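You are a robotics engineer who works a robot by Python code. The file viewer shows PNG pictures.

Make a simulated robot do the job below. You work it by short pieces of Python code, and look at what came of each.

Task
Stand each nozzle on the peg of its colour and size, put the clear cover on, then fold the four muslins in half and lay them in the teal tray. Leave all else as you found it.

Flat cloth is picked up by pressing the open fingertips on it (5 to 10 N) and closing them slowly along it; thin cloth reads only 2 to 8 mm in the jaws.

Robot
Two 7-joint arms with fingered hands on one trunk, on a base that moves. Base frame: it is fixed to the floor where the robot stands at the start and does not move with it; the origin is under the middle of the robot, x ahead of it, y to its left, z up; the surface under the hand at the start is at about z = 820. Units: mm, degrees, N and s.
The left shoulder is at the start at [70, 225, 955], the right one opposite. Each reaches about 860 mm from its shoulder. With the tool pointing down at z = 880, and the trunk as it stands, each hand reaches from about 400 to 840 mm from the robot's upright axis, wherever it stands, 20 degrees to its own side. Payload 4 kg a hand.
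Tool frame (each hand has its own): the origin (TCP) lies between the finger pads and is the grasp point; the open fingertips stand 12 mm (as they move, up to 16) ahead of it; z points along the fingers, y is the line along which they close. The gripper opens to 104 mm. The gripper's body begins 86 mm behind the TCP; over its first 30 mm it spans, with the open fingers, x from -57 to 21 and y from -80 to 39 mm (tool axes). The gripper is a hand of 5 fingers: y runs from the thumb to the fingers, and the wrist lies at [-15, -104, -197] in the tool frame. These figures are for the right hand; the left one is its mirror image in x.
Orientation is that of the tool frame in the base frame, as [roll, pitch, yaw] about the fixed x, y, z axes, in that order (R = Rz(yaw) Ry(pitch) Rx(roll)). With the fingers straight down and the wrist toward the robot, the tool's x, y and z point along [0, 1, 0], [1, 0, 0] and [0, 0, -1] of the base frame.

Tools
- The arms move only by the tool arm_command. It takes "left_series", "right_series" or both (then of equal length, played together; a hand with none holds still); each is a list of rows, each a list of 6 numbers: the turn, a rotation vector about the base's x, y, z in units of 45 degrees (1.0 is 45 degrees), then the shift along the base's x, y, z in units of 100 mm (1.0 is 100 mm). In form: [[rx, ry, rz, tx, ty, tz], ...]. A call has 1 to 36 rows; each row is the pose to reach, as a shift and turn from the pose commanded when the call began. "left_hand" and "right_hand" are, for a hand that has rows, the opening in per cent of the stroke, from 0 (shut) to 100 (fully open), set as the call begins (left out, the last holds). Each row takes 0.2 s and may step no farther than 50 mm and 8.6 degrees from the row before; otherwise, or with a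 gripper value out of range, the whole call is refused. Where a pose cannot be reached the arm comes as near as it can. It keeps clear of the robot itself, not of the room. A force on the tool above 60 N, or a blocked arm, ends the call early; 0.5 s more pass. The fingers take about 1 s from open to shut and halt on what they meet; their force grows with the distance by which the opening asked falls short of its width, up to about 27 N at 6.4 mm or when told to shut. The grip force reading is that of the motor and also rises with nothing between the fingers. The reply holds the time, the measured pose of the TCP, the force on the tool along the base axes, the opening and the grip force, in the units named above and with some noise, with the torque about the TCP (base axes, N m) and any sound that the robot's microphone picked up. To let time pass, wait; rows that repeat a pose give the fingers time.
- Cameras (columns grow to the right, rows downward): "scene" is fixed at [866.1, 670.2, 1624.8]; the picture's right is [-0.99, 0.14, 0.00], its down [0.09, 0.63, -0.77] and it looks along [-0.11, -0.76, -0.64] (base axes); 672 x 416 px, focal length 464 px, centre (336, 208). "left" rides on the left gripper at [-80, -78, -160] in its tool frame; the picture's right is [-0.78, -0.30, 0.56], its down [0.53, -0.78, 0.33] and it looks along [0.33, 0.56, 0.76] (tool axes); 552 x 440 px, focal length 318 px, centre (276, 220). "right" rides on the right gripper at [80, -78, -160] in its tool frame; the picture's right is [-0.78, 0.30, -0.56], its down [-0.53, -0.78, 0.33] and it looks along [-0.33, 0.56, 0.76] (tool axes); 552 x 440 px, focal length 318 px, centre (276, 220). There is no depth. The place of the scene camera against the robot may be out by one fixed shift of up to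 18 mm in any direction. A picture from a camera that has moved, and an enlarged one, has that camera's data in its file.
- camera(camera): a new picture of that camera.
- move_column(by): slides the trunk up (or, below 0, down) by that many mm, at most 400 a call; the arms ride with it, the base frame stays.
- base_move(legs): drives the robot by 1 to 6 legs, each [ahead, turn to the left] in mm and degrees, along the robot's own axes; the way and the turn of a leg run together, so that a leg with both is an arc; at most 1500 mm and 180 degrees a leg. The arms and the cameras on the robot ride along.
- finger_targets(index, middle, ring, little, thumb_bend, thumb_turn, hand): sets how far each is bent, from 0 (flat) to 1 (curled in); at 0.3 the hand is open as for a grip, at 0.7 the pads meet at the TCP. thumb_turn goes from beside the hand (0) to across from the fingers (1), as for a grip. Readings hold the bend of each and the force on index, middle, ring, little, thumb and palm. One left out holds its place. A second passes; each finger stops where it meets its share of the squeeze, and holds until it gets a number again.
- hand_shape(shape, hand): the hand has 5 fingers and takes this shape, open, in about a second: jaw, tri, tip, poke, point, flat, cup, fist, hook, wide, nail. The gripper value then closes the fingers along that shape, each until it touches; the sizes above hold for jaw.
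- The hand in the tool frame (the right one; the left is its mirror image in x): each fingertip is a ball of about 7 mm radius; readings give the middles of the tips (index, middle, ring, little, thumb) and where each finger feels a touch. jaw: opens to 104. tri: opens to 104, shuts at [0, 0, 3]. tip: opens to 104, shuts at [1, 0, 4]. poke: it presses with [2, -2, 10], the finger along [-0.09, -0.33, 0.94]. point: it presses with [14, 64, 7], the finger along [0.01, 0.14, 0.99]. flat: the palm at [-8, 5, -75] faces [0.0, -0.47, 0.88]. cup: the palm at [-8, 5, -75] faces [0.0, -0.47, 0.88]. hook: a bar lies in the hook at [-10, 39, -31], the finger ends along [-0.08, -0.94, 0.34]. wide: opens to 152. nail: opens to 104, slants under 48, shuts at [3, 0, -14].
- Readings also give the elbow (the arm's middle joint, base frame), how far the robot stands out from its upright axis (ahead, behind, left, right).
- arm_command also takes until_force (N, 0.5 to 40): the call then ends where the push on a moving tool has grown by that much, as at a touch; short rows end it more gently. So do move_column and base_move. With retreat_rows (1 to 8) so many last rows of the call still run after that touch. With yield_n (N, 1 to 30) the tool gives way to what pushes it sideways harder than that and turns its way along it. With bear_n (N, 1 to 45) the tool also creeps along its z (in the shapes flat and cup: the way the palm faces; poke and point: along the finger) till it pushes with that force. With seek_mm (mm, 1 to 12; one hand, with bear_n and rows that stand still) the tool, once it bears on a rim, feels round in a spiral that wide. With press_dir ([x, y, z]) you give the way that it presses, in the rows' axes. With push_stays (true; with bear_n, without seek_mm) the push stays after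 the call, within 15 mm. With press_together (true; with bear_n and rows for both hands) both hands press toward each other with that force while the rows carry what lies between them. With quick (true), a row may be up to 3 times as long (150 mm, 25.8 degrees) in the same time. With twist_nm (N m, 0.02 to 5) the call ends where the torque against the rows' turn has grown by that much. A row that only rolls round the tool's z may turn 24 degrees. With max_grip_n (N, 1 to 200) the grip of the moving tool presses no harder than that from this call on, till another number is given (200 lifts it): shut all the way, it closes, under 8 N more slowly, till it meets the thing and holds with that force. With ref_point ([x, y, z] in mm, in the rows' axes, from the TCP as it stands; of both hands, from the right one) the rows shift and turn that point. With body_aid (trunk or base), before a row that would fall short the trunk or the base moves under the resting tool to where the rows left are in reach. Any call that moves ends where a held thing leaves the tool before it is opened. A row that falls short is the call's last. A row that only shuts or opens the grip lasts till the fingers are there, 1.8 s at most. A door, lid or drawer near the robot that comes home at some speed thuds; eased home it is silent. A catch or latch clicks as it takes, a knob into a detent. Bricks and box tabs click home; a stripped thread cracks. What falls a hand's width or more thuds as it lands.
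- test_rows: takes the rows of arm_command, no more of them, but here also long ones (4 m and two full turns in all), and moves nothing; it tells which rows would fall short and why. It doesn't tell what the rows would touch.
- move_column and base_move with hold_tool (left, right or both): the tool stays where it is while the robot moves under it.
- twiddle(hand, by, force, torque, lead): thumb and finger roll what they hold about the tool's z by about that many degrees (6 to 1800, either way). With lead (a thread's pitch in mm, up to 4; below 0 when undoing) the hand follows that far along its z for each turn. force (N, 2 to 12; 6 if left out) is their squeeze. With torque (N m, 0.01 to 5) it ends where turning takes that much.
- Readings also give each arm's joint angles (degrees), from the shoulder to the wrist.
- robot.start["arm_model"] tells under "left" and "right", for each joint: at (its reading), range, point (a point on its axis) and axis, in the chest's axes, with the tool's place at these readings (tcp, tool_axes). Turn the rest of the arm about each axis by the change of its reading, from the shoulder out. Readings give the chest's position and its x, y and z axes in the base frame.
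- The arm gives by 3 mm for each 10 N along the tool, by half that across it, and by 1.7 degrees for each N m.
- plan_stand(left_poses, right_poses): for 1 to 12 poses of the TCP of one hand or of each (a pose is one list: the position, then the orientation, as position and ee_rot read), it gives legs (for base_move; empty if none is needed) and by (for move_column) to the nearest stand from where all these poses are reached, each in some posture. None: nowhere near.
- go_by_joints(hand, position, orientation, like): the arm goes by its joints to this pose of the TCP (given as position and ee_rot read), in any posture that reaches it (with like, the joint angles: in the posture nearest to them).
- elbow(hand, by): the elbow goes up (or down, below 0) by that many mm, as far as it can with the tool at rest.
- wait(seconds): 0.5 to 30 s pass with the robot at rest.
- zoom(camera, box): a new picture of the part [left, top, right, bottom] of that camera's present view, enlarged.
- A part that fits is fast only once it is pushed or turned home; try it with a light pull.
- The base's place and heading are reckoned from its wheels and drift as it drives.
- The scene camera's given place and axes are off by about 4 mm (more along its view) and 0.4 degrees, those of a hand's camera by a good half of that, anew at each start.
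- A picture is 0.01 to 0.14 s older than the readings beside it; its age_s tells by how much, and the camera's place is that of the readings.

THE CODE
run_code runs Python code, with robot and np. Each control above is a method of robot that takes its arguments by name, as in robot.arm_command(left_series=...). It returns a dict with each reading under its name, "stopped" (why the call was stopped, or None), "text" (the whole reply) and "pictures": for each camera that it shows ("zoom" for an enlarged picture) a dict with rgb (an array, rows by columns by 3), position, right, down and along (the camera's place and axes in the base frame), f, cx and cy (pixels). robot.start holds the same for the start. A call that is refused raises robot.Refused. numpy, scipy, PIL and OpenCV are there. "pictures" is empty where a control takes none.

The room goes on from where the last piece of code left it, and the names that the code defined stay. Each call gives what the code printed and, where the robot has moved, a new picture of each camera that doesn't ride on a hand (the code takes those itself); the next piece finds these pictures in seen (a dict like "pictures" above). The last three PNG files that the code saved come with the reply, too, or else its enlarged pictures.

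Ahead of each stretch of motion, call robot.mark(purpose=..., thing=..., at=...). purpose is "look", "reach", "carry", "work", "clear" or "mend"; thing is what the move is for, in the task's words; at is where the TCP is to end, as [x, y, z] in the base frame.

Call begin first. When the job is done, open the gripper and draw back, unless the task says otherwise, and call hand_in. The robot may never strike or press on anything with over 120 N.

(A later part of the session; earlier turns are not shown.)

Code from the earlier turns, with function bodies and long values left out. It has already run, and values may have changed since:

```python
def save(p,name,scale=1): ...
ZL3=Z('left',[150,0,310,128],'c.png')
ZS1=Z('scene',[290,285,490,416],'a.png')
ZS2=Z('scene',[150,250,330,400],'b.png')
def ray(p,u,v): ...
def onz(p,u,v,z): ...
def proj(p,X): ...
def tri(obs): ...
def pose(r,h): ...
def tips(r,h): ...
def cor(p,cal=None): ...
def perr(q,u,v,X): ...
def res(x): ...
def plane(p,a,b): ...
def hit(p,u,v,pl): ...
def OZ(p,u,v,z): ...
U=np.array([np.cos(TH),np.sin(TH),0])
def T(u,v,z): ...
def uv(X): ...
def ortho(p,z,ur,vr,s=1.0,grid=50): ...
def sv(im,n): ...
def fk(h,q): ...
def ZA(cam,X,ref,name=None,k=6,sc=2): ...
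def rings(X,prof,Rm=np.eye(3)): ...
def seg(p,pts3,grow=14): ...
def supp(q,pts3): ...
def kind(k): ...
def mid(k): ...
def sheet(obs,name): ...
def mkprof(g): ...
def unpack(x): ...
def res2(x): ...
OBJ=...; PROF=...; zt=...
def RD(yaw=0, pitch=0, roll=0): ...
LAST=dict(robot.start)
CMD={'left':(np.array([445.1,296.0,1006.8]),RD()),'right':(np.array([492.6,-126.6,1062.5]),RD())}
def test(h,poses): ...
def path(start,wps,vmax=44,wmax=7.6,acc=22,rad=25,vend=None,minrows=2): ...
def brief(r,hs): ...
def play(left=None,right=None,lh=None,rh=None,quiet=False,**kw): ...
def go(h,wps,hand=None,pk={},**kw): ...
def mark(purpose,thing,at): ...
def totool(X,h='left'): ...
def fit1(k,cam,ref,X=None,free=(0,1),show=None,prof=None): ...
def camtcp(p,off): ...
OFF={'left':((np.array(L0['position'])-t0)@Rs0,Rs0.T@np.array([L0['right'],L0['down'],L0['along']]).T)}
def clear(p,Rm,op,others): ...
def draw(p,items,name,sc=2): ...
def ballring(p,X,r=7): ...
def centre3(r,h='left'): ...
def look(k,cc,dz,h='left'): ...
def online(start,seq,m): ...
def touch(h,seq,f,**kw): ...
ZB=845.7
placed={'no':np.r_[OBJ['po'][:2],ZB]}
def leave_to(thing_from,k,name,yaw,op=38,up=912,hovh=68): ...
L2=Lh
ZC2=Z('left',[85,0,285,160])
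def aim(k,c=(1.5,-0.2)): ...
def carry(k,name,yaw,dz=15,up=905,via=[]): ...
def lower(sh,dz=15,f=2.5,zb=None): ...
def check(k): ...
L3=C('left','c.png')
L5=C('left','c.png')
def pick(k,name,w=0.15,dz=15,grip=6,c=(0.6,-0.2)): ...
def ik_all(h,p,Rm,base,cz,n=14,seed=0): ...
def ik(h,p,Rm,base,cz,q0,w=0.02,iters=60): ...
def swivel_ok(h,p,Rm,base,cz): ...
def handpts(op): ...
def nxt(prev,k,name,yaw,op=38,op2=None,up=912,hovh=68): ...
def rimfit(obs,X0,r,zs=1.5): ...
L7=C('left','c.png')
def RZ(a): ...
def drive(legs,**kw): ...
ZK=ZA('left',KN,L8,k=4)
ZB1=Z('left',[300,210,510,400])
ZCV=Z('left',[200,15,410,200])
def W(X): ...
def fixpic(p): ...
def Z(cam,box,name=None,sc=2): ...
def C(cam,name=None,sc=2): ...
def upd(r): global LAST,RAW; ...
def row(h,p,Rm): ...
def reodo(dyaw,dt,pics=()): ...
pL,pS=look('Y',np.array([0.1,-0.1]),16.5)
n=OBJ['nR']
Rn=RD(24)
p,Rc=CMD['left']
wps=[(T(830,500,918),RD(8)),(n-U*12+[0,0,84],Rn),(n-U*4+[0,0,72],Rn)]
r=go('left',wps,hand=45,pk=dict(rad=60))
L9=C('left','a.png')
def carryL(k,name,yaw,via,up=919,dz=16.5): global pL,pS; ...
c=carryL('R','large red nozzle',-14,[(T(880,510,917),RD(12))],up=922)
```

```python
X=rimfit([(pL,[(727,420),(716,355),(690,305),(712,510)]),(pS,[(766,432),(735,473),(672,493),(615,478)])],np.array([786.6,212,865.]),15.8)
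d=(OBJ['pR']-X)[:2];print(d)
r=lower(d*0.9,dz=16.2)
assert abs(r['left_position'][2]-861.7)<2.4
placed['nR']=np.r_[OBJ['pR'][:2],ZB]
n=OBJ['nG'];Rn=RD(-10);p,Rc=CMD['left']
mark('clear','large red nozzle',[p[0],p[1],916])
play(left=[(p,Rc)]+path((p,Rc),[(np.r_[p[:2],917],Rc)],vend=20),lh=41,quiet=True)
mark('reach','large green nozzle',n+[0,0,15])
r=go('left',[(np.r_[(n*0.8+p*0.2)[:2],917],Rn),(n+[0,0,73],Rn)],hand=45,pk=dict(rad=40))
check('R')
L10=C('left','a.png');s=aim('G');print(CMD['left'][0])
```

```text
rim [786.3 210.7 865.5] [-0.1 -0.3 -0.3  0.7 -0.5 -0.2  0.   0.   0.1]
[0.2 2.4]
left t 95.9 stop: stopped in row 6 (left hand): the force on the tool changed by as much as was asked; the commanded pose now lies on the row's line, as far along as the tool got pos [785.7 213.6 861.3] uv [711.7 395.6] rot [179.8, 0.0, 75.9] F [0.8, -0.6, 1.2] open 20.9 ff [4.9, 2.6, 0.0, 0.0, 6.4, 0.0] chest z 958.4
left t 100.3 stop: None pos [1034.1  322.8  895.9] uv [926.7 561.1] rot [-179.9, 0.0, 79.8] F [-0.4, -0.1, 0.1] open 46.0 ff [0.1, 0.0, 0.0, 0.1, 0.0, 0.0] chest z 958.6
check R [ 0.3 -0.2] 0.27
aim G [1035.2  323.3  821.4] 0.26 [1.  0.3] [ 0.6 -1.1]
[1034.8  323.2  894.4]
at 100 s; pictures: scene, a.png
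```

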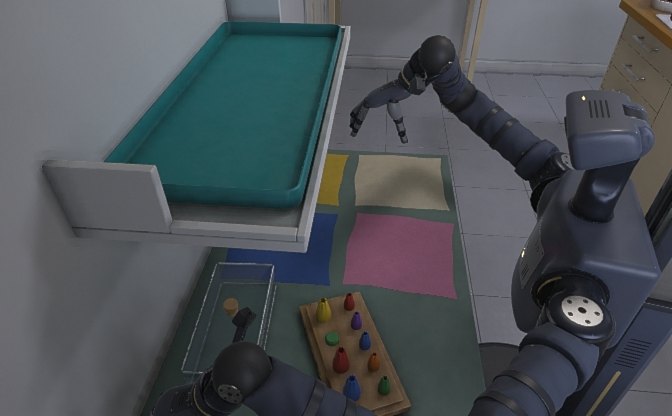

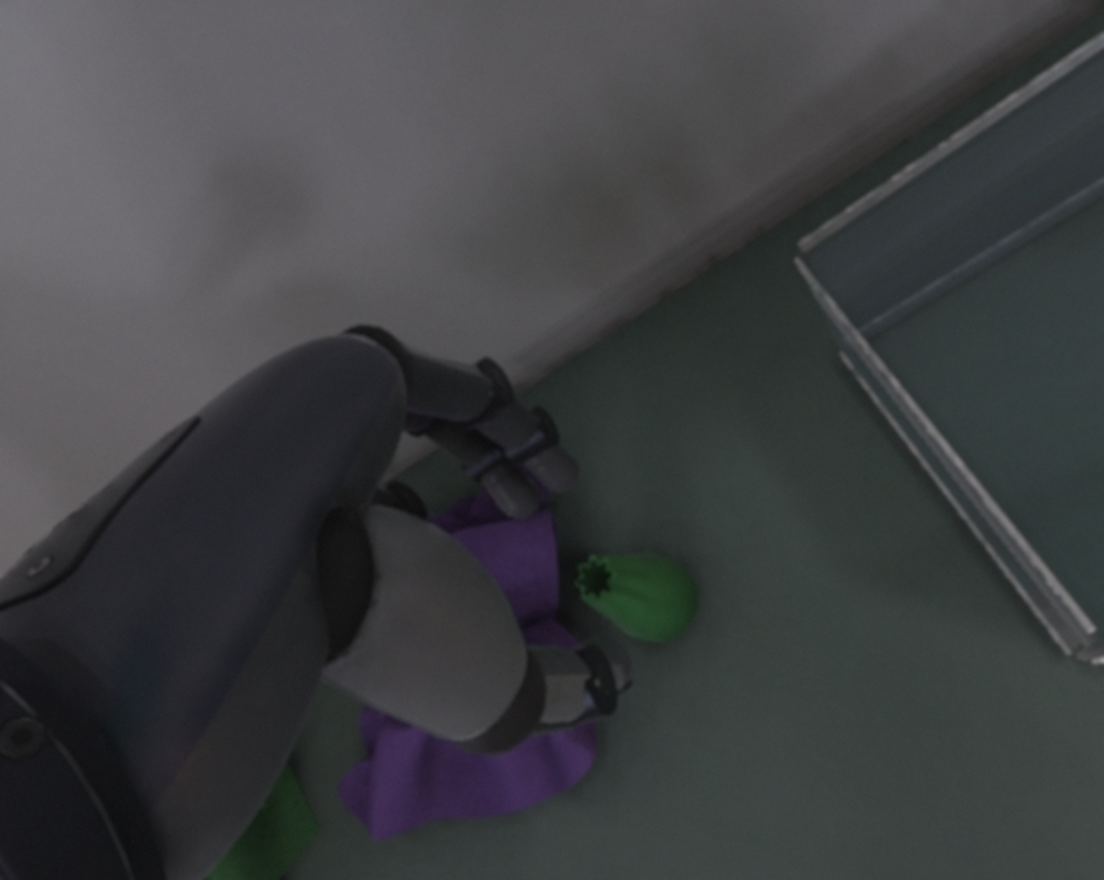

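```python
print(uv(OZ(L10,555/2,515/2,zt+20)),uv(OZ(L10,557/2,610/2,zt+20)),uv(OZ(L10,600/2,760/2,zt+5)))
OBJ['nG']=np.array([1035.3,323.6,zt])
pick('G','large green nozzle',dz=15.5,c=(0.3,-0.1))
c=carryL('G','large green nozzle',-14,[(T(870,490,921),RD(-12))],up=922)
```

```text
[971.3 585.1 841.4] [934.3 595.7 841.4] [881.5 602.9 826.4]
aim G [1035.2  323.3  821.4] 0.27 [1.1 1.5] [1.2 0.5]
left t 102.9 stop: None pos [1035.   323.2  837.9] uv [927.4 561.7] rot [-179.9, 0.0, 79.9] F [-0.4, -0.6, 0.7] open 24.7 ff [1.4, 1.9, 0.0, 0.0, 3.8, 0.0] chest z 958.6
(array([1.8, 0.2]), np.float64(21.018472011803954))
left t 105.8 stop: None pos [793.7 156.5 882.1] uv [733.1 342.1] rot [-179.8, 0.0, 75.8] F [0.2, 0.1, 0.0] open 23.4 ff [2.5, 2.9, 0.0, 0.0, 5.7, 0.1] chest z 958.1
(array([1.9, 0. ]), np.float64(21.151669443385835)) [795.2 154.7 881.4]
base [794.5 156.2 865.5] peg [795.7 156.  856.9]
at 106 s; pictures: scene, a.png, b.png
```

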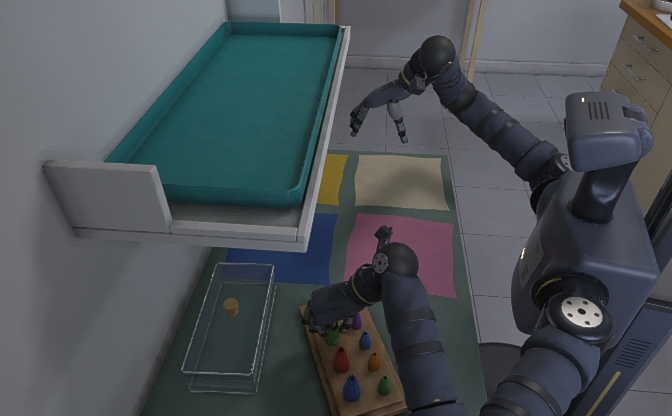

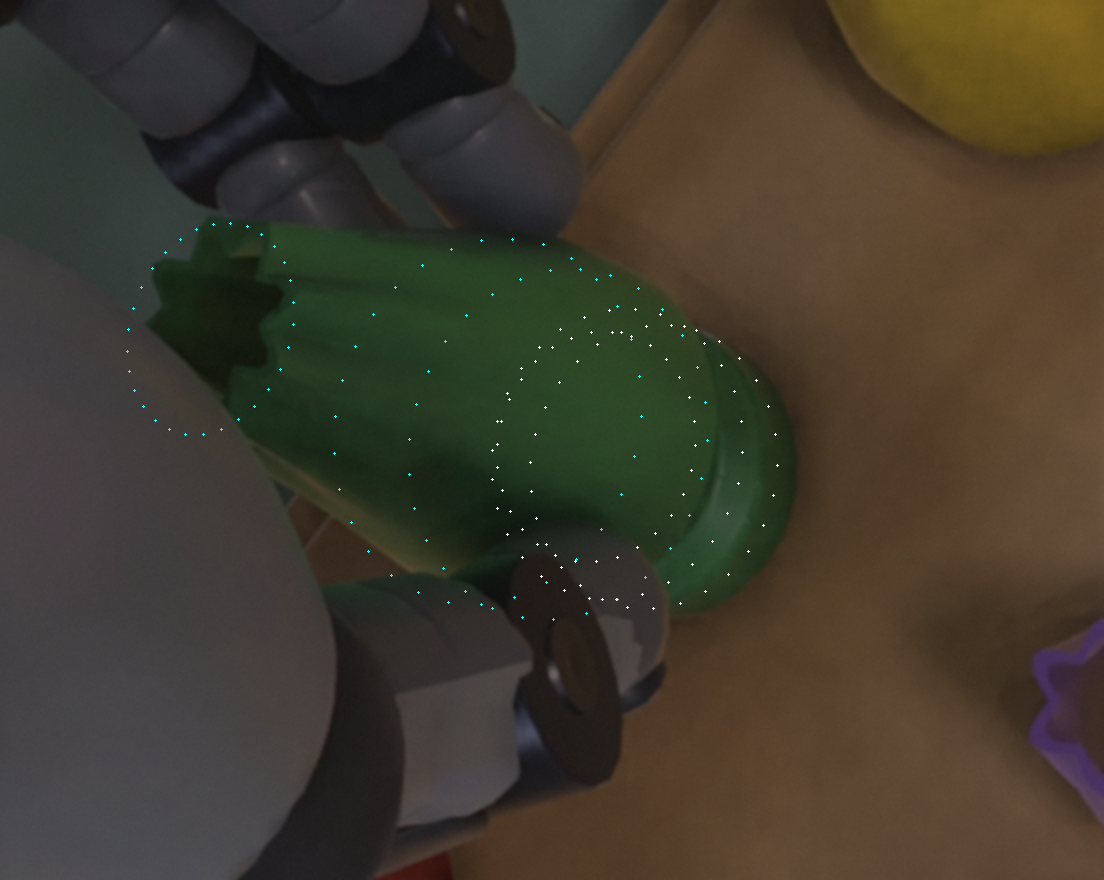

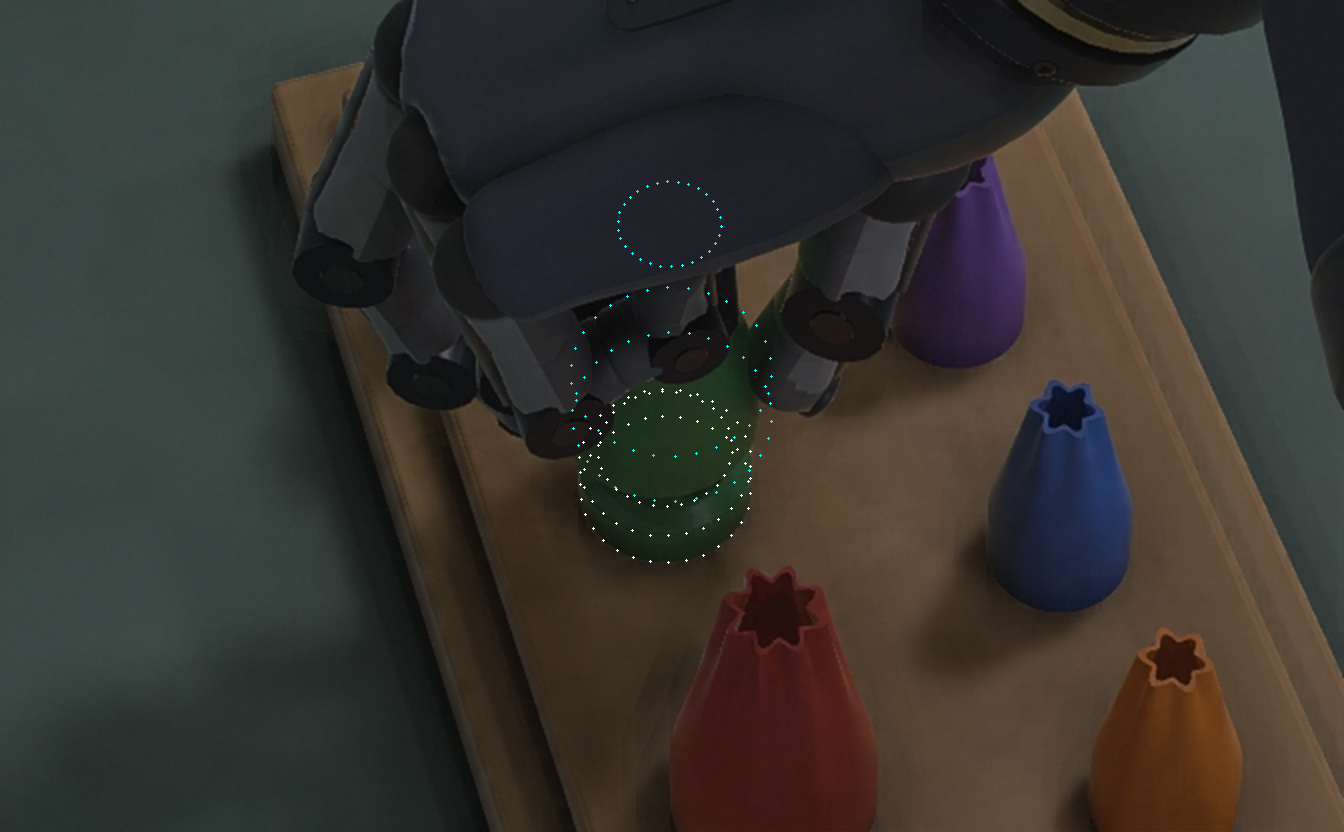

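```python
r=lower([0,0],dz=16.3)
placed['nG']=np.r_[OBJ['pG'][:2],ZB]
draw(ZB1,[],'a.png');draw(ZK,[],'b.png');draw(ZCV,[],'c.png')
```

```text
left t 107.8 stop: stopped in row 6 (left hand): the force on the tool changed by as much as was asked; the commanded pose now lies on the row's line, as far along as the tool got pos [794.7 156.3 862.1] uv [734.1 342.1] rot [-179.8, 0.0, 75.8] F [-0.1, 0.1, 1.5] open 23.4 ff [2.8, 3.3, 0.1, 0.0, 6.2, 0.0] chest z 958.1
at 108 s; pictures: scene, a.png, b.png, c.png
```

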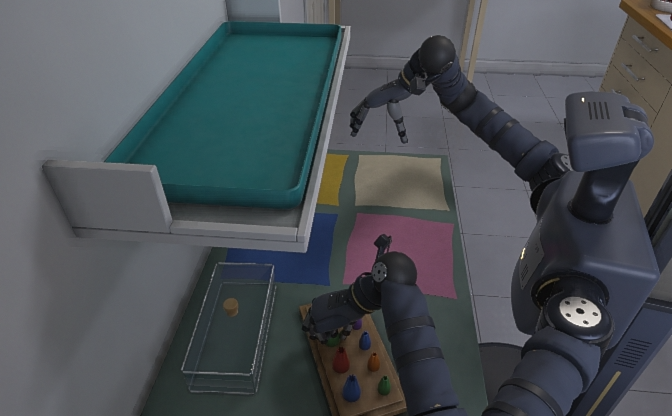

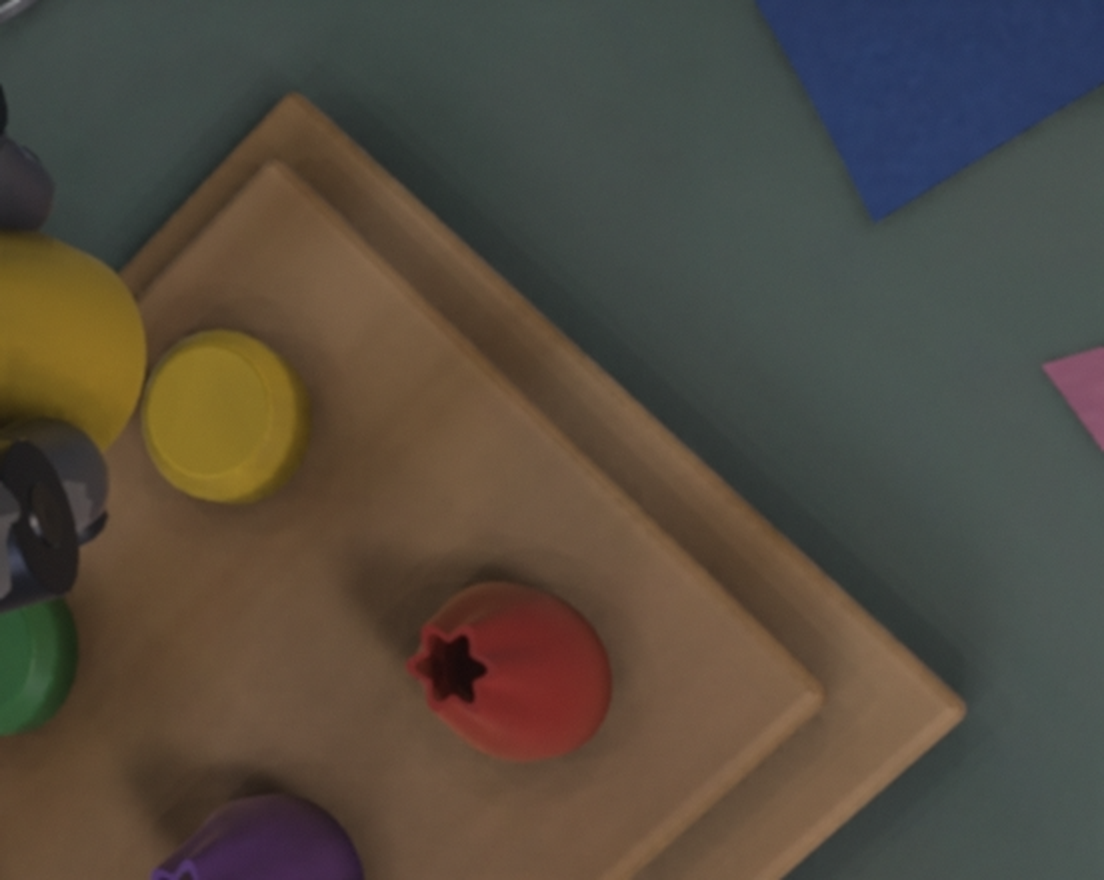

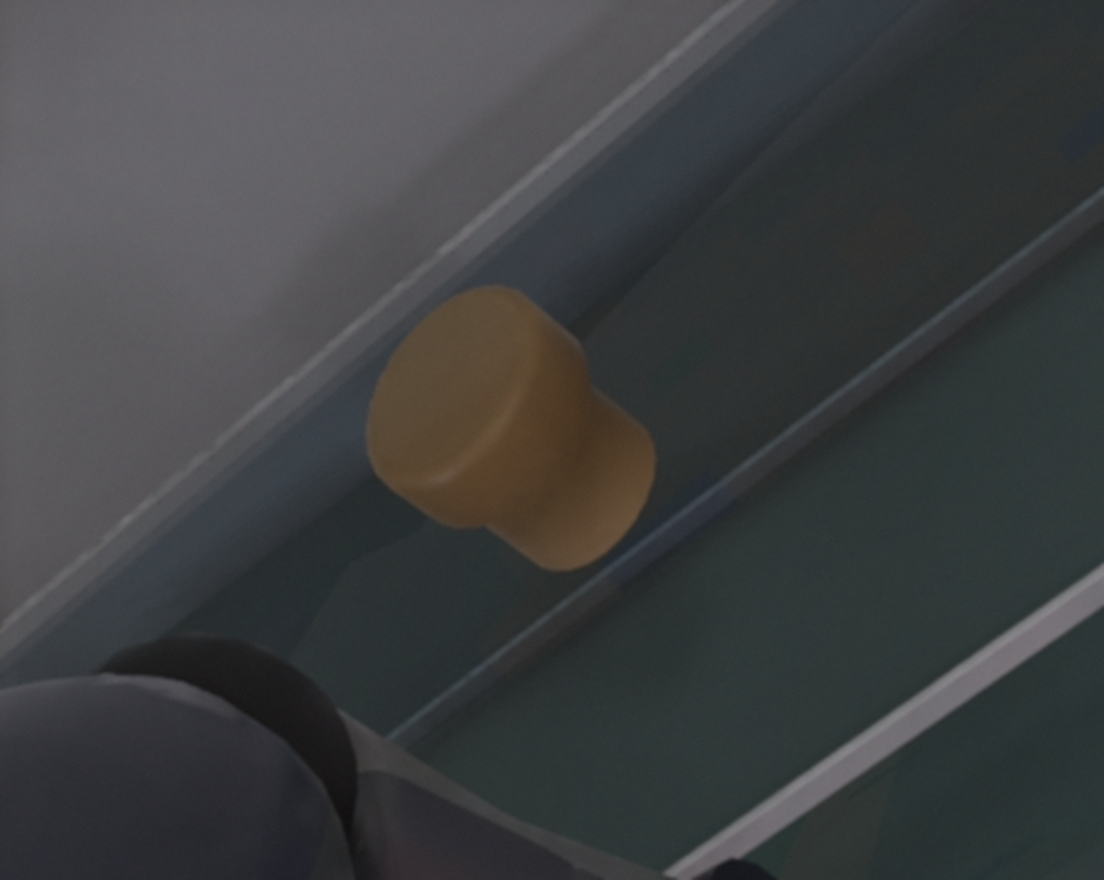

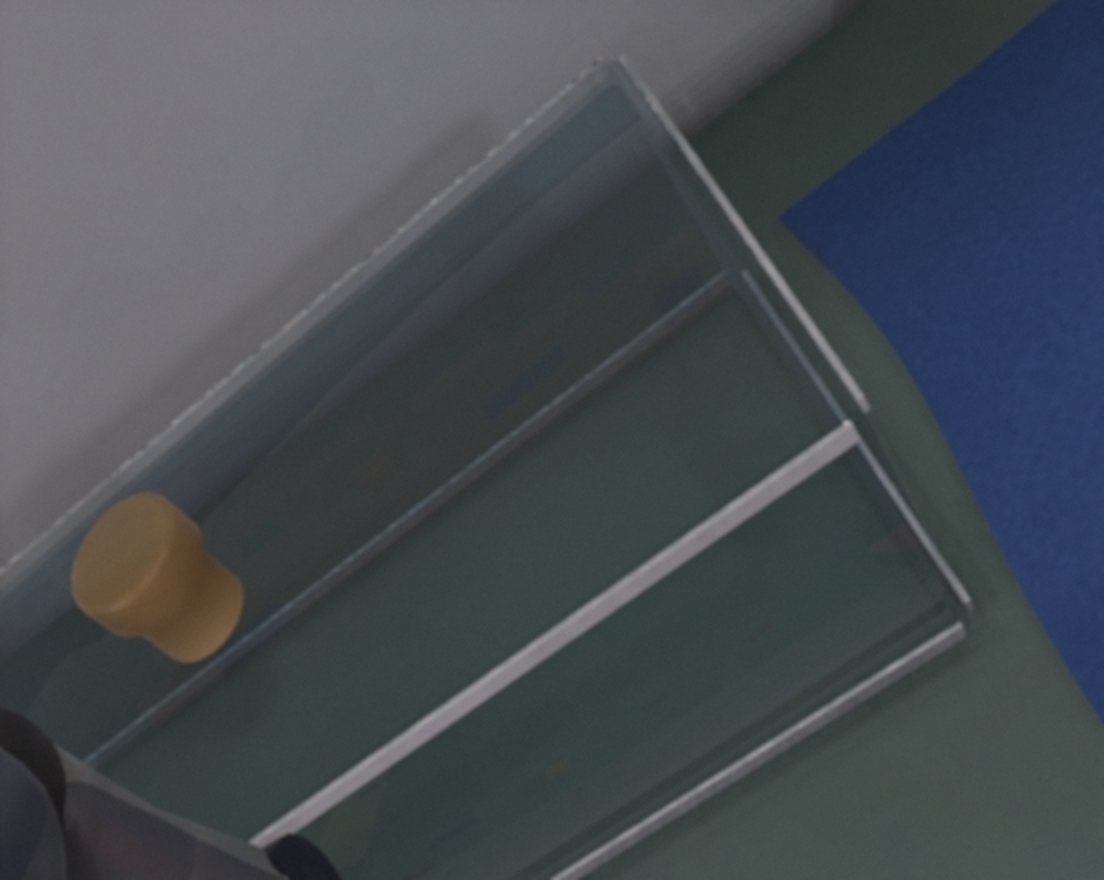

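```python
BC=np.array([OBJ[k] for k in ('pY','pG','pR','pB')]).mean(0)*0.5+np.array([OBJ[k] for k in ('pr','pp','pb','po','pg')]).mean(0)*0.5
def inb(X): return (np.asarray(X)-BC)@RZ(9.02)*[1,1,0]+[0,0,X[2]]
print('BC',BC)
for nm,o in {'midFR':[(ZB1,272/2,158/2),(ZS1,134/2,137/2)],'midNR':[(ZB1,828/2,693/2),(ZS1,462/2,57/2)],'outFR':[(ZB1,295/2,90/2),(ZS1,96/2,136/2)],'outNR':[(ZB1,970/2,709/2),(ZS1,479/2,42/2)],
  'midNL':[(L5,901/2,473/2),(ZS1,755/2,730/2)],'outNL':[(L5,911/2,527/2),(ZS1,805/2,768/2)]}.items():
    X,e=tri([(cor(p),u,v) for p,u,v in o]);print(nm,inb(X),e)
print('midFL',inb(OZ(L5,672/2,297/2,ZB)),'outFL',inb(OZ(L5,648/2,308/2,838)))
print('knobtop',tri([(cor(ZK),452/2,383/2),(cor(ZS2),620/2,297/2),(cor(ZC2),316/2,104/2)]))
print('NRt',tri([(cor(ZCV),867/2,425/2),(cor(ZS2),859/2,79/2)]),'FRt',tri([(cor(ZCV),612/2,50/2),(cor(ZS2),543/2,70/2)]),'NRb',tri([(cor(ZCV),976/2,622/2),(cor(ZS2),874/2,192/2)]))
KP=[(0,9.8),(8,9.3),(16,11.8),(24.5,12),(26,10.5)]
KB=np.array([980.6,94.4,887.6])
draw(ZK,[(rings(KB,KP),(0,255,255))],'a.png')
```

```text
BC [763.  180.1 856.9]
midFR [  57.4 -122.7  845.7] [0.3, 0.3]
midNR [ -54.9 -123.2  844.8] [0.8, 0.8]
outFR [  68.1 -134.   836.9] [0.1, 0.1]
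outNR [ -65.3 -134.1  836.3] [0.5, 0.5]
midNL [-54.8 122.9 842.3] [1.0, 1.0]
outNL [-66.  132.6 833.6] [0.5, 0.5]
midFL [ 53.6 125.9 845.7] outFL [ 65.6 134.6 838. ]
knobtop (array([980.7,  94.6, 914. ]), [0.6, 0.8, 1.1])
NRt (array([895.7, -18.4, 889.5]), [1.4, 1.4]) FRt (array([1016.9,  -41.6,  890.3]), [0.5, 0.5]) NRb (array([896.1, -18.5, 825.2]), [0.3, 0.3])
at 108 s; pictures: a.png
```

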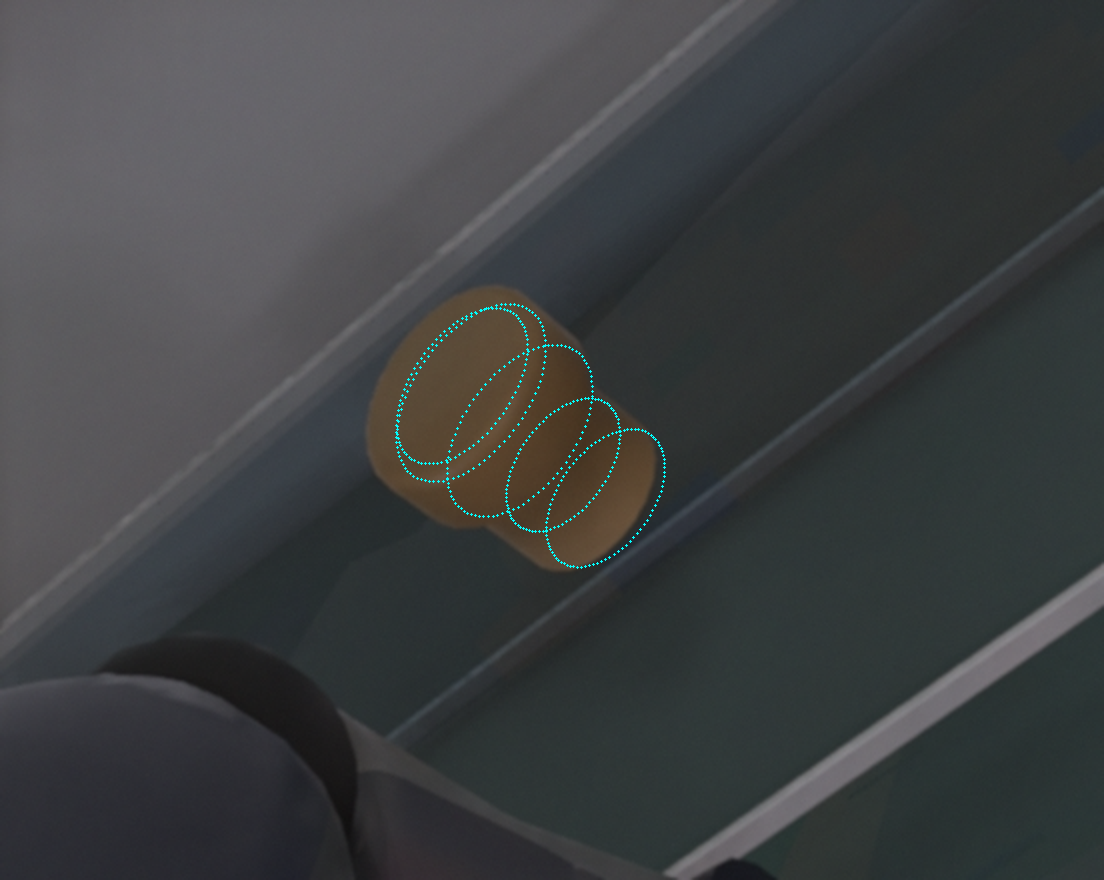

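```python
KB=np.array([980.7,94.6,889.3])
COV=np.array([123.,256.,68.])
cyaw0=np.degrees(np.arctan2(-(946.2-895.9),230.5+18.8));print('cover yaw',cyaw0, np.degrees(np.arctan2(-41.6+18.4,1016.9-895.7)))
cyaw0=-11.2
BN=RZ(9.02)@[1,0,0];BT=RZ(9.02)@[0,1,0];BM=BC+BN*1.0
gy=-24;PIT=4;Rg=RD(gy,PIT);Rf=RD(gy+9.02-cyaw0,PIT);gz=903
def at(X,z): return np.r_[np.asarray(X)[:2],z]
cw=[(at(KB,gz+31),Rg),(at(BM+BN*150+BT*0,gz+33),RD(gy+17,PIT)),(at(BM+BN*112+BT*5,gz+38),Rf),(at(BM+BN*108+BT*5,gz+90),Rf),(at(BM,gz+90),Rf)]
rows=path((at(KB,gz),Rg),cw,vmax=30,rad=16)
def shelf_gap(p,Rm,h='left'):
    sg=1 if h=='left' else -1
    S=[((15*sg,-104,-197),44),((15*sg,-72,-153),40),((-80*sg,-78,-165),24),((10*sg,-25,-110),38),((10*sg,22,-78),14),((10*sg,45,-35),10)];g=999
    for c,rr in S:
        u,v,z=uv(p+Rm@np.array(c));d=np.linalg.norm([max(755-u,0,u-1070),max(v-440,0,-366-v),max(1179-z,0,z-1245)])-rr;g=min(g,d)
    return g
def cov_gap(p,Rm):
    yaw=np.degrees(np.arctan2(Rm[1,1],Rm[0,1]))-gy+cyaw0;zb=p[2]-gz+zt;g=999
    for k,X in placed.items():
        pr=PROF[kind(k)];hs=np.linspace(0,pr[-1][0],14);rs=np.interp(hs,*np.array(pr).T)
        l=(X-p)@RZ(yaw);dr=np.maximum(np.linalg.norm(np.maximum(abs(l[:2])-COV[:2]/2,0))-rs,0);dz=np.maximum(zb-X[2]-hs,0)
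        g=min(g,np.sqrt(dr**2+dz**2).min())
    return g
for p,Rm in rows: print(uv(p),round(shelf_gap(p,Rm)),round(cov_gap(p,Rm)))
p,Rc=CMD['left']
test('left',[(at(p,925),Rc),(at(KB,932),Rg),(at(KB,gz),Rg)]+cw+[(at(BM,gz+15),Rf)]);
```

```text
cover yaw -11.40713373404641 -10.836424415285295
[929.5 326.8 917.6] 28 96
[920.7 335.3 934. ] 12 89
[900.4 354.9 934.6] 11 74
[879.9 374.7 935.1] 11 60
[859.4 394.4 935.5] 12 49
[838.4 411.7 936.2] 20 40
[812.6 409.7 939.4] 35 19
[798.7 405.7 956.1] 38 9
[796.  404.5 983.6] 24 13
[778.1 396.  993. ] 32 16
[752.5 383.8 993. ] 48 16
[726.8 371.5 993. ] 62 16
[706.1 361.6 993. ] 76 16
[698.6 358.  993. ] 81 16
every row is in reach
left fingertips at the last pose, as now bent (base frame): [[782.0, 173.0, 915.0], [784.0, 191.0, 916.0], [757.0, 209.0, 984.0], [756.0, 221.0, 988.0], [745.0, 184.0, 914.0]]
at 108 s; pictures: scene
```

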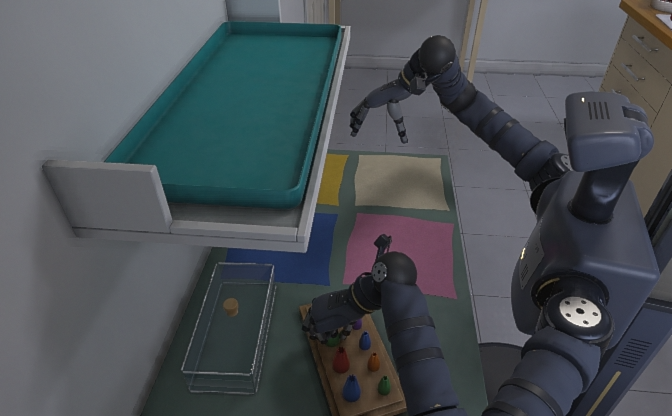

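```python
p,Rc=CMD['left']
mark('clear','large green nozzle',[p[0],p[1],916])
play(left=[(p,Rc)]+path((p,Rc),[(at(p,917),Rc)],vend=20),lh=41,quiet=True)
xt=Rg[:,0]
mark('reach','clear cover',at(KB,gz))
r=go('left',[(at(KB+xt*55,920),Rg),(at(KB-xt*0.5,gz+1),Rg)],hand=52,pk=dict(rad=35))
check('G')
L11=C('left','a.png')
KP=[(0,10.5),(9,10.2),(15,13.6),(24,13.7),(25.5,12.3)]
pK=ZA('left',KB+[0,0,12],L11,k=3.5);draw(pK,[(rings(KB,KP)[::2],(0,255,255))],'b.png')
print(camtcp(L11,OFF['left'])[0],r['left_fingertips'])
pS=Z('scene',[280,280,440,416],'c.png')
```

```text
left t 112.1 stop: None pos [979.6  95.9 904. ] uv [928.1 327.8] rot [176.2, -0.1, 66.1] F [-0.1, 0.9, 0.3] open 53.4 ff [0.0, 0.1, 0.1, 0.1, 0.0, 0.1] chest z 958.0
check G [-8.3 13.3] 3.73
[979.2  96.4 904.2] [[-9.2, 33.8, 4.5], [8.8, 34.0, 4.0], [24.6, -7.0, -55.4], [36.3, -7.7, -62.1], [0.3, -34.6, 2.8]]
at 112 s; pictures: scene, a.png, b.png, c.png
```

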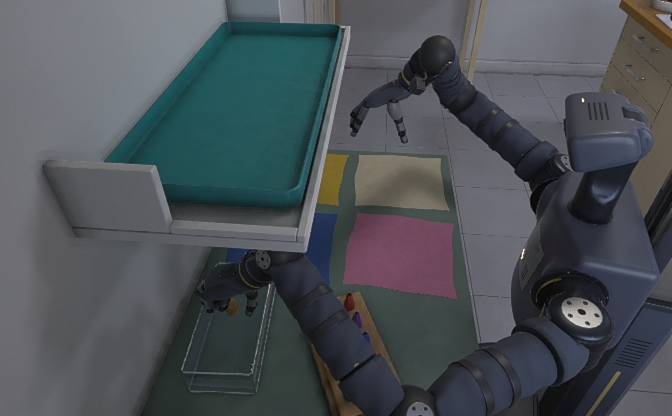

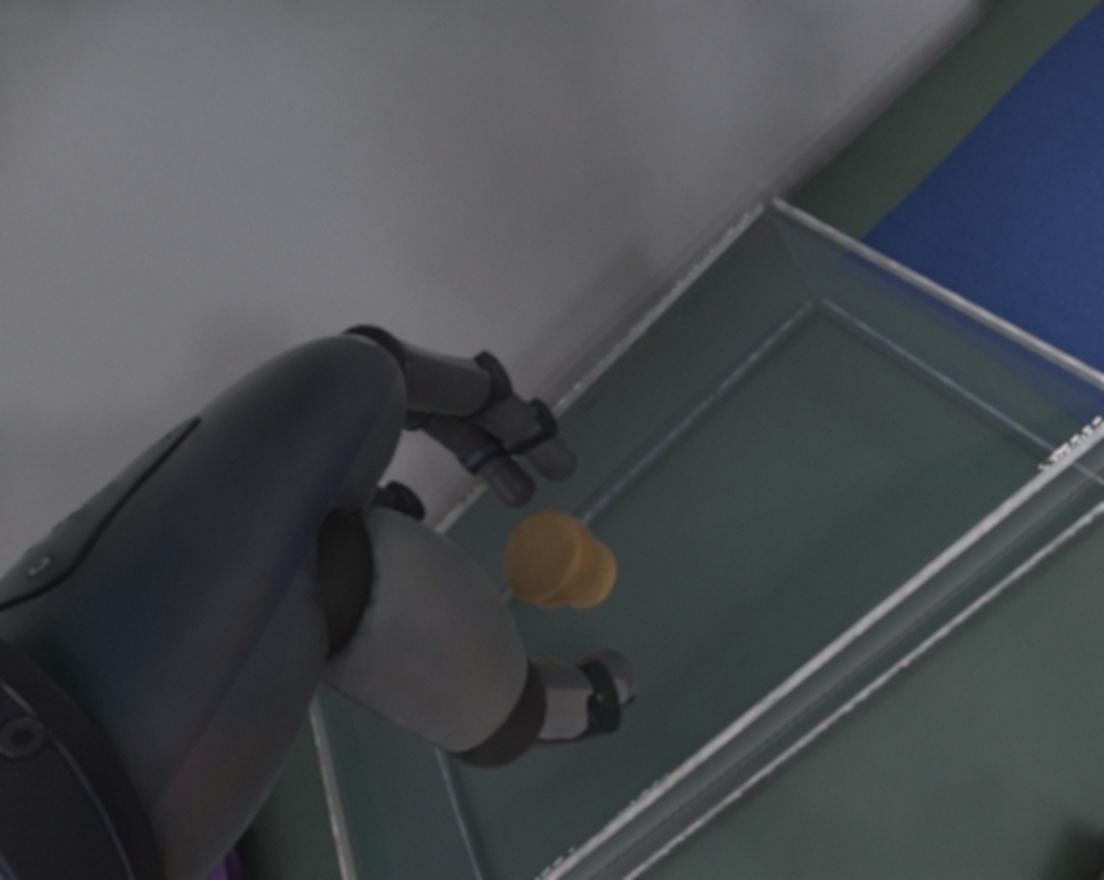

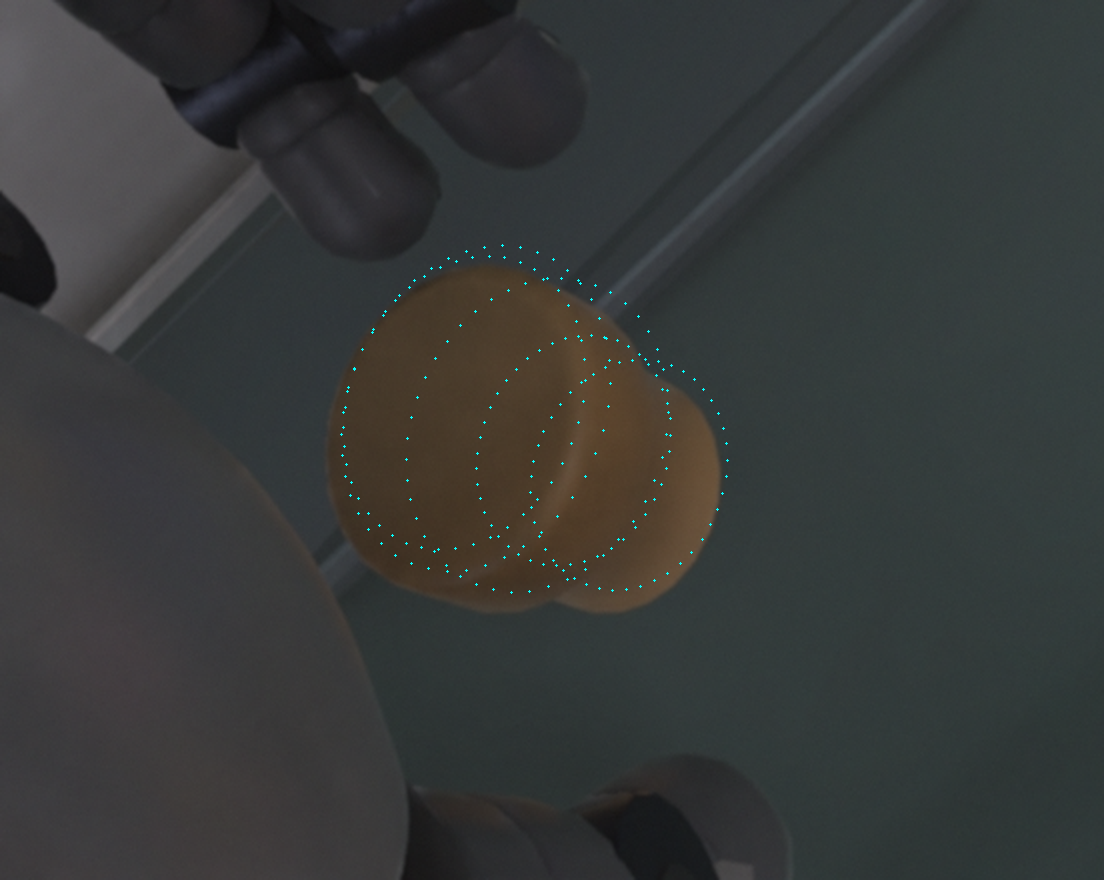

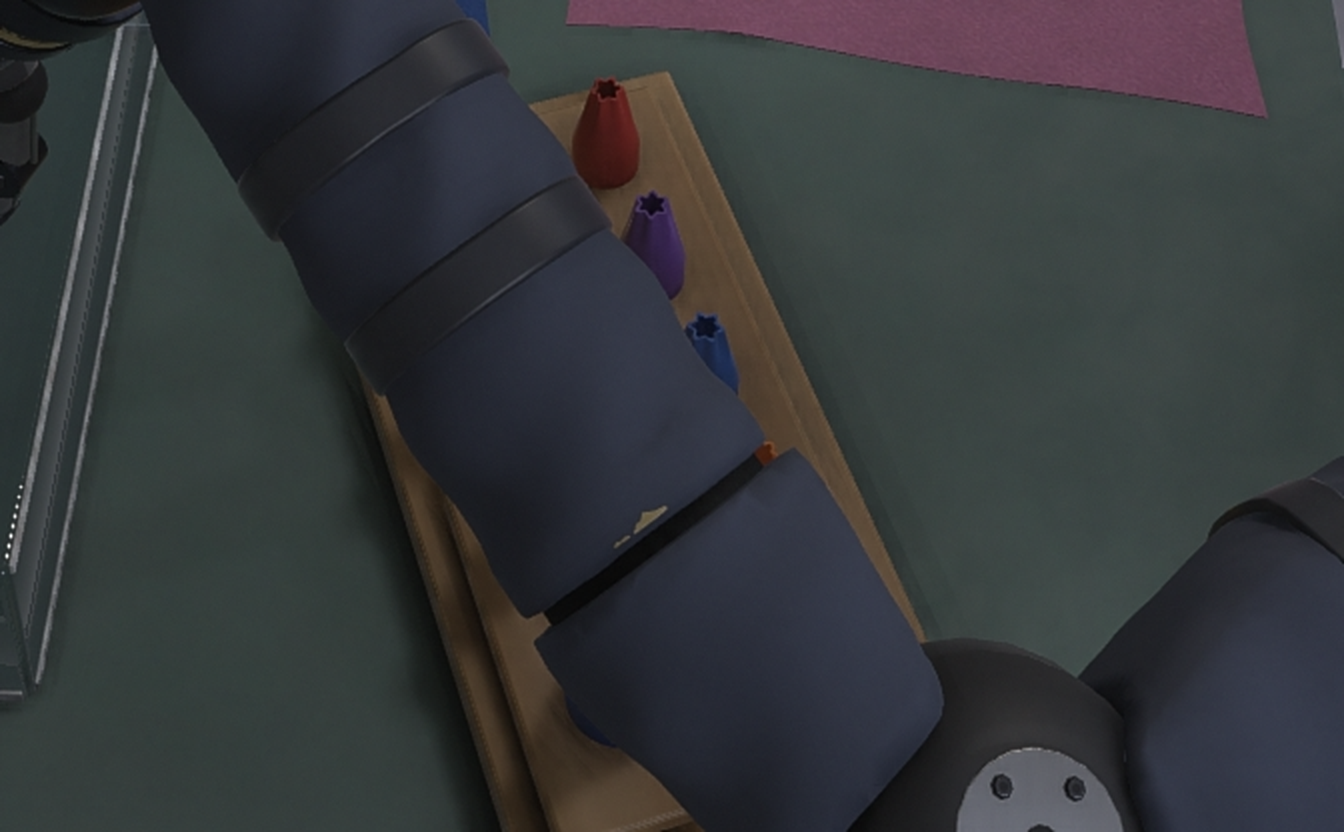

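```python
p,Rc=CMD['left']
r=play(left=[(p-[0,0,1],Rc),(p-[0,0,1],Rc)],lh=0,max_grip_n=16);print(centre3(r),r['left_fingertips'],r['left_touch'],r['left_grip_force'])
mark('carry','clear cover',at(BM,gz+16))
r=go('left',[(at(p,gz+20),Rc)],pk=dict(vmax=12,acc=8))
print(centre3(r),r['left_fingertips'],r['left_ft_torque'])
L12=C('left','a.png');S12=Z('scene',[150,250,330,400],'b.png')
```

```text
left t 113.0 stop: None pos [979.5  95.2 902.8] uv [928.2 327.1] rot [176.0, -0.2, 66.0] F [-0.1, 0.3, 0.7] open 37.8 ff [0.0, 0.0, 0.1, 0.0, 0.0, 0.0] chest z 958.0
Traceback (most recent call last):
  File "code50", line 3, in <module>
    r=play(left=[(p-[0,0,1],Rc),(p-[0,0,1],Rc)],lh=0,max_grip_n=16);print(centre3(r),r['left_fingertips'],r['left_touch'],r['left_grip_force'])
                                                                                                          ~^^^^^^^^^^^^^^
KeyError: 'left_touch'
at 113 s; pictures: scene
```

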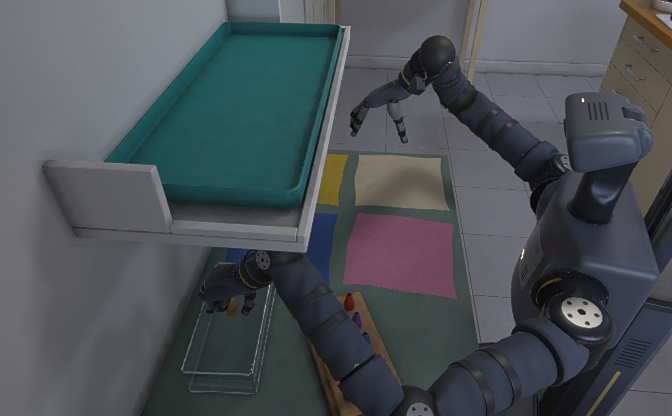

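```python
r=play(left=[CMD['left']],lh=0,max_grip_n=16);print(centre3(r),r['left_fingertips'],r.get('left_touch'),r['left_grip_force'])
pK=ZA('left',KB+[0,0,12],L11,'a.png',k=3.5)
```

```text
left t 115.1 stop: None pos [980.7  95.8 903. ] uv [929.2 327.9] rot [176.1, -0.1, 66.1] F [-0.4, -0.3, -0.3] open 16.0 ff [7.3, 6.2, 0.0, 0.0, 14.0, 0.0] chest z 958.0
(array([ 0.8, -0.8]), np.float64(16.238472669987498)) [[-9.1, 12.1, 3.9], [8.7, 13.4, 4.5], [24.8, -6.0, -64.1], [36.5, -7.2, -68.8], [0.0, -17.0, 2.9]] [[-7.5, 10.2, -0.7], [8.1, 9.9, 0.7], None, None, [0.0, -13.4, -1.4]] 15.9
at 115 s; pictures: scene, a.png
```

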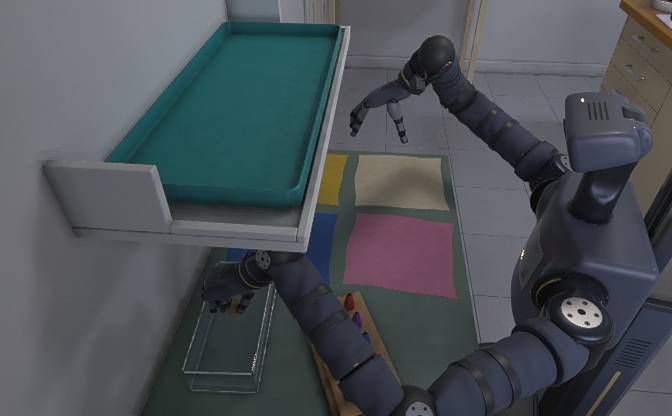

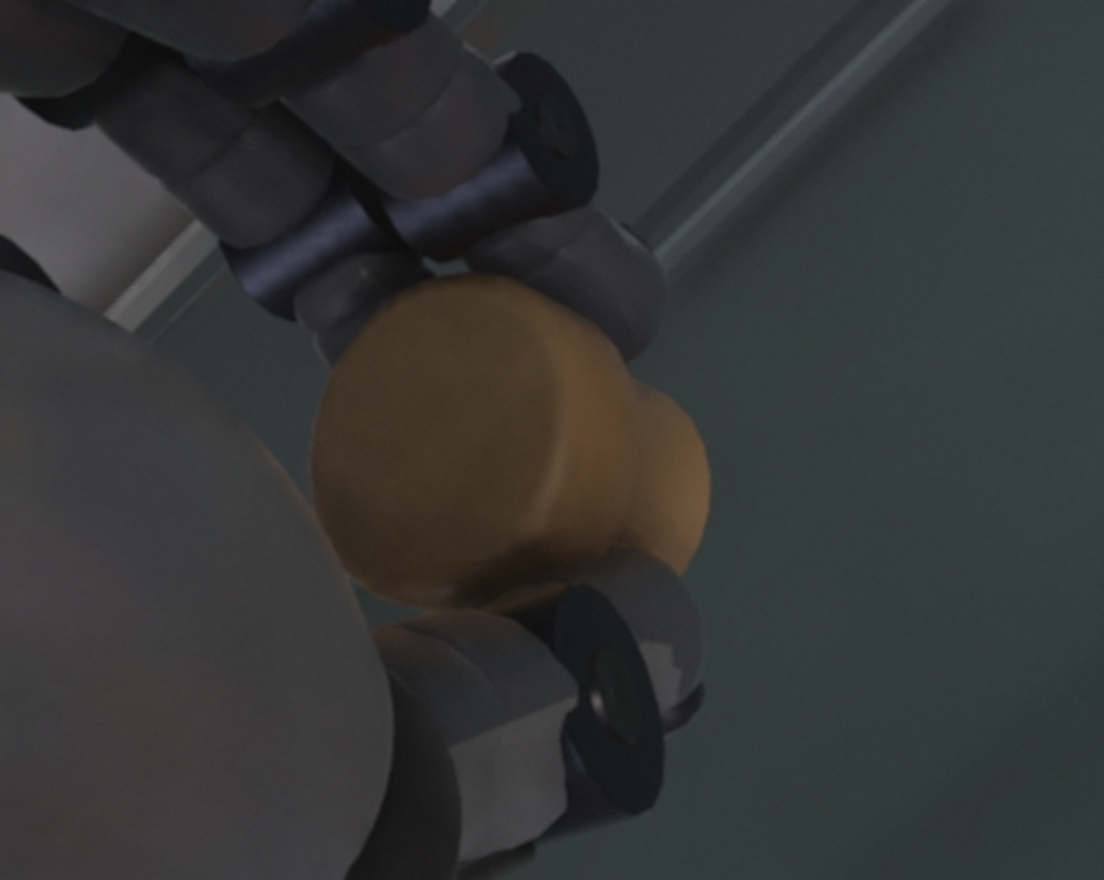

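```python
p,Rc=CMD['left']
mark('carry','clear cover',at(BM,gz+16))
r=go('left',[(at(p,gz+22),Rc),(at(BM+BN*165+BT*5,gz+26),RD(gy+16,PIT)),(at(BM+BN*135+BT*22,gz+34),Rf)],pk=dict(vmax=24,acc=11,rad=16))
print(centre3(r),r['left_fingertips'],r['left_ft_torque'])
def covpts(c,yaw,zb,Rt=np.eye(3)):
    hx,hy=COV[0]/2,COV[1]/2;cs=np.array([(-hx,-hy),(hx,-hy),(hx,hy),(-hx,hy),(-hx,-hy)]);o=[]
    for z in (0,COV[2]):
        for a,b in zip(cs[:-1],cs[1:]): o+=[np.r_[a+(b-a)*t,z] for t in np.linspace(0,1,25)]
    return np.array(o)@(Rt@RZ(yaw)).T+np.r_[c[:2],zb]
t,Rm=pose(r,'left');cp=covpts(t,9.02,t[2]-gz+zt)
L12=C('left');draw(L12,[(cp,(0,255,255))],'a.png');S12=Z('scene',[200,245,420,416]);draw(S12,[(cp,(0,255,255))],'b.png')
```

```text
left t 118.3 stop: None pos [894.5 223.3 935.4] uv [815.  431.1] rot [175.9, 0.0, 86.2] F [-0.3, -0.8, -2.2] open 16.2 ff [7.4, 6.6, 0.0, 0.1, 14.2, 0.1] chest z 959.6
(array([ 1.7, -0.5]), np.float64(16.591370057704985)) [[-9.1, 12.1, 3.9], [9.4, 14.2, 4.2], [24.8, -3.9, -66.6], [37.0, -4.6, -71.1], [0.0, -17.0, 2.9]] [-0.03, 0.0, -0.01]
at 118 s; pictures: scene, a.png, b.png
```

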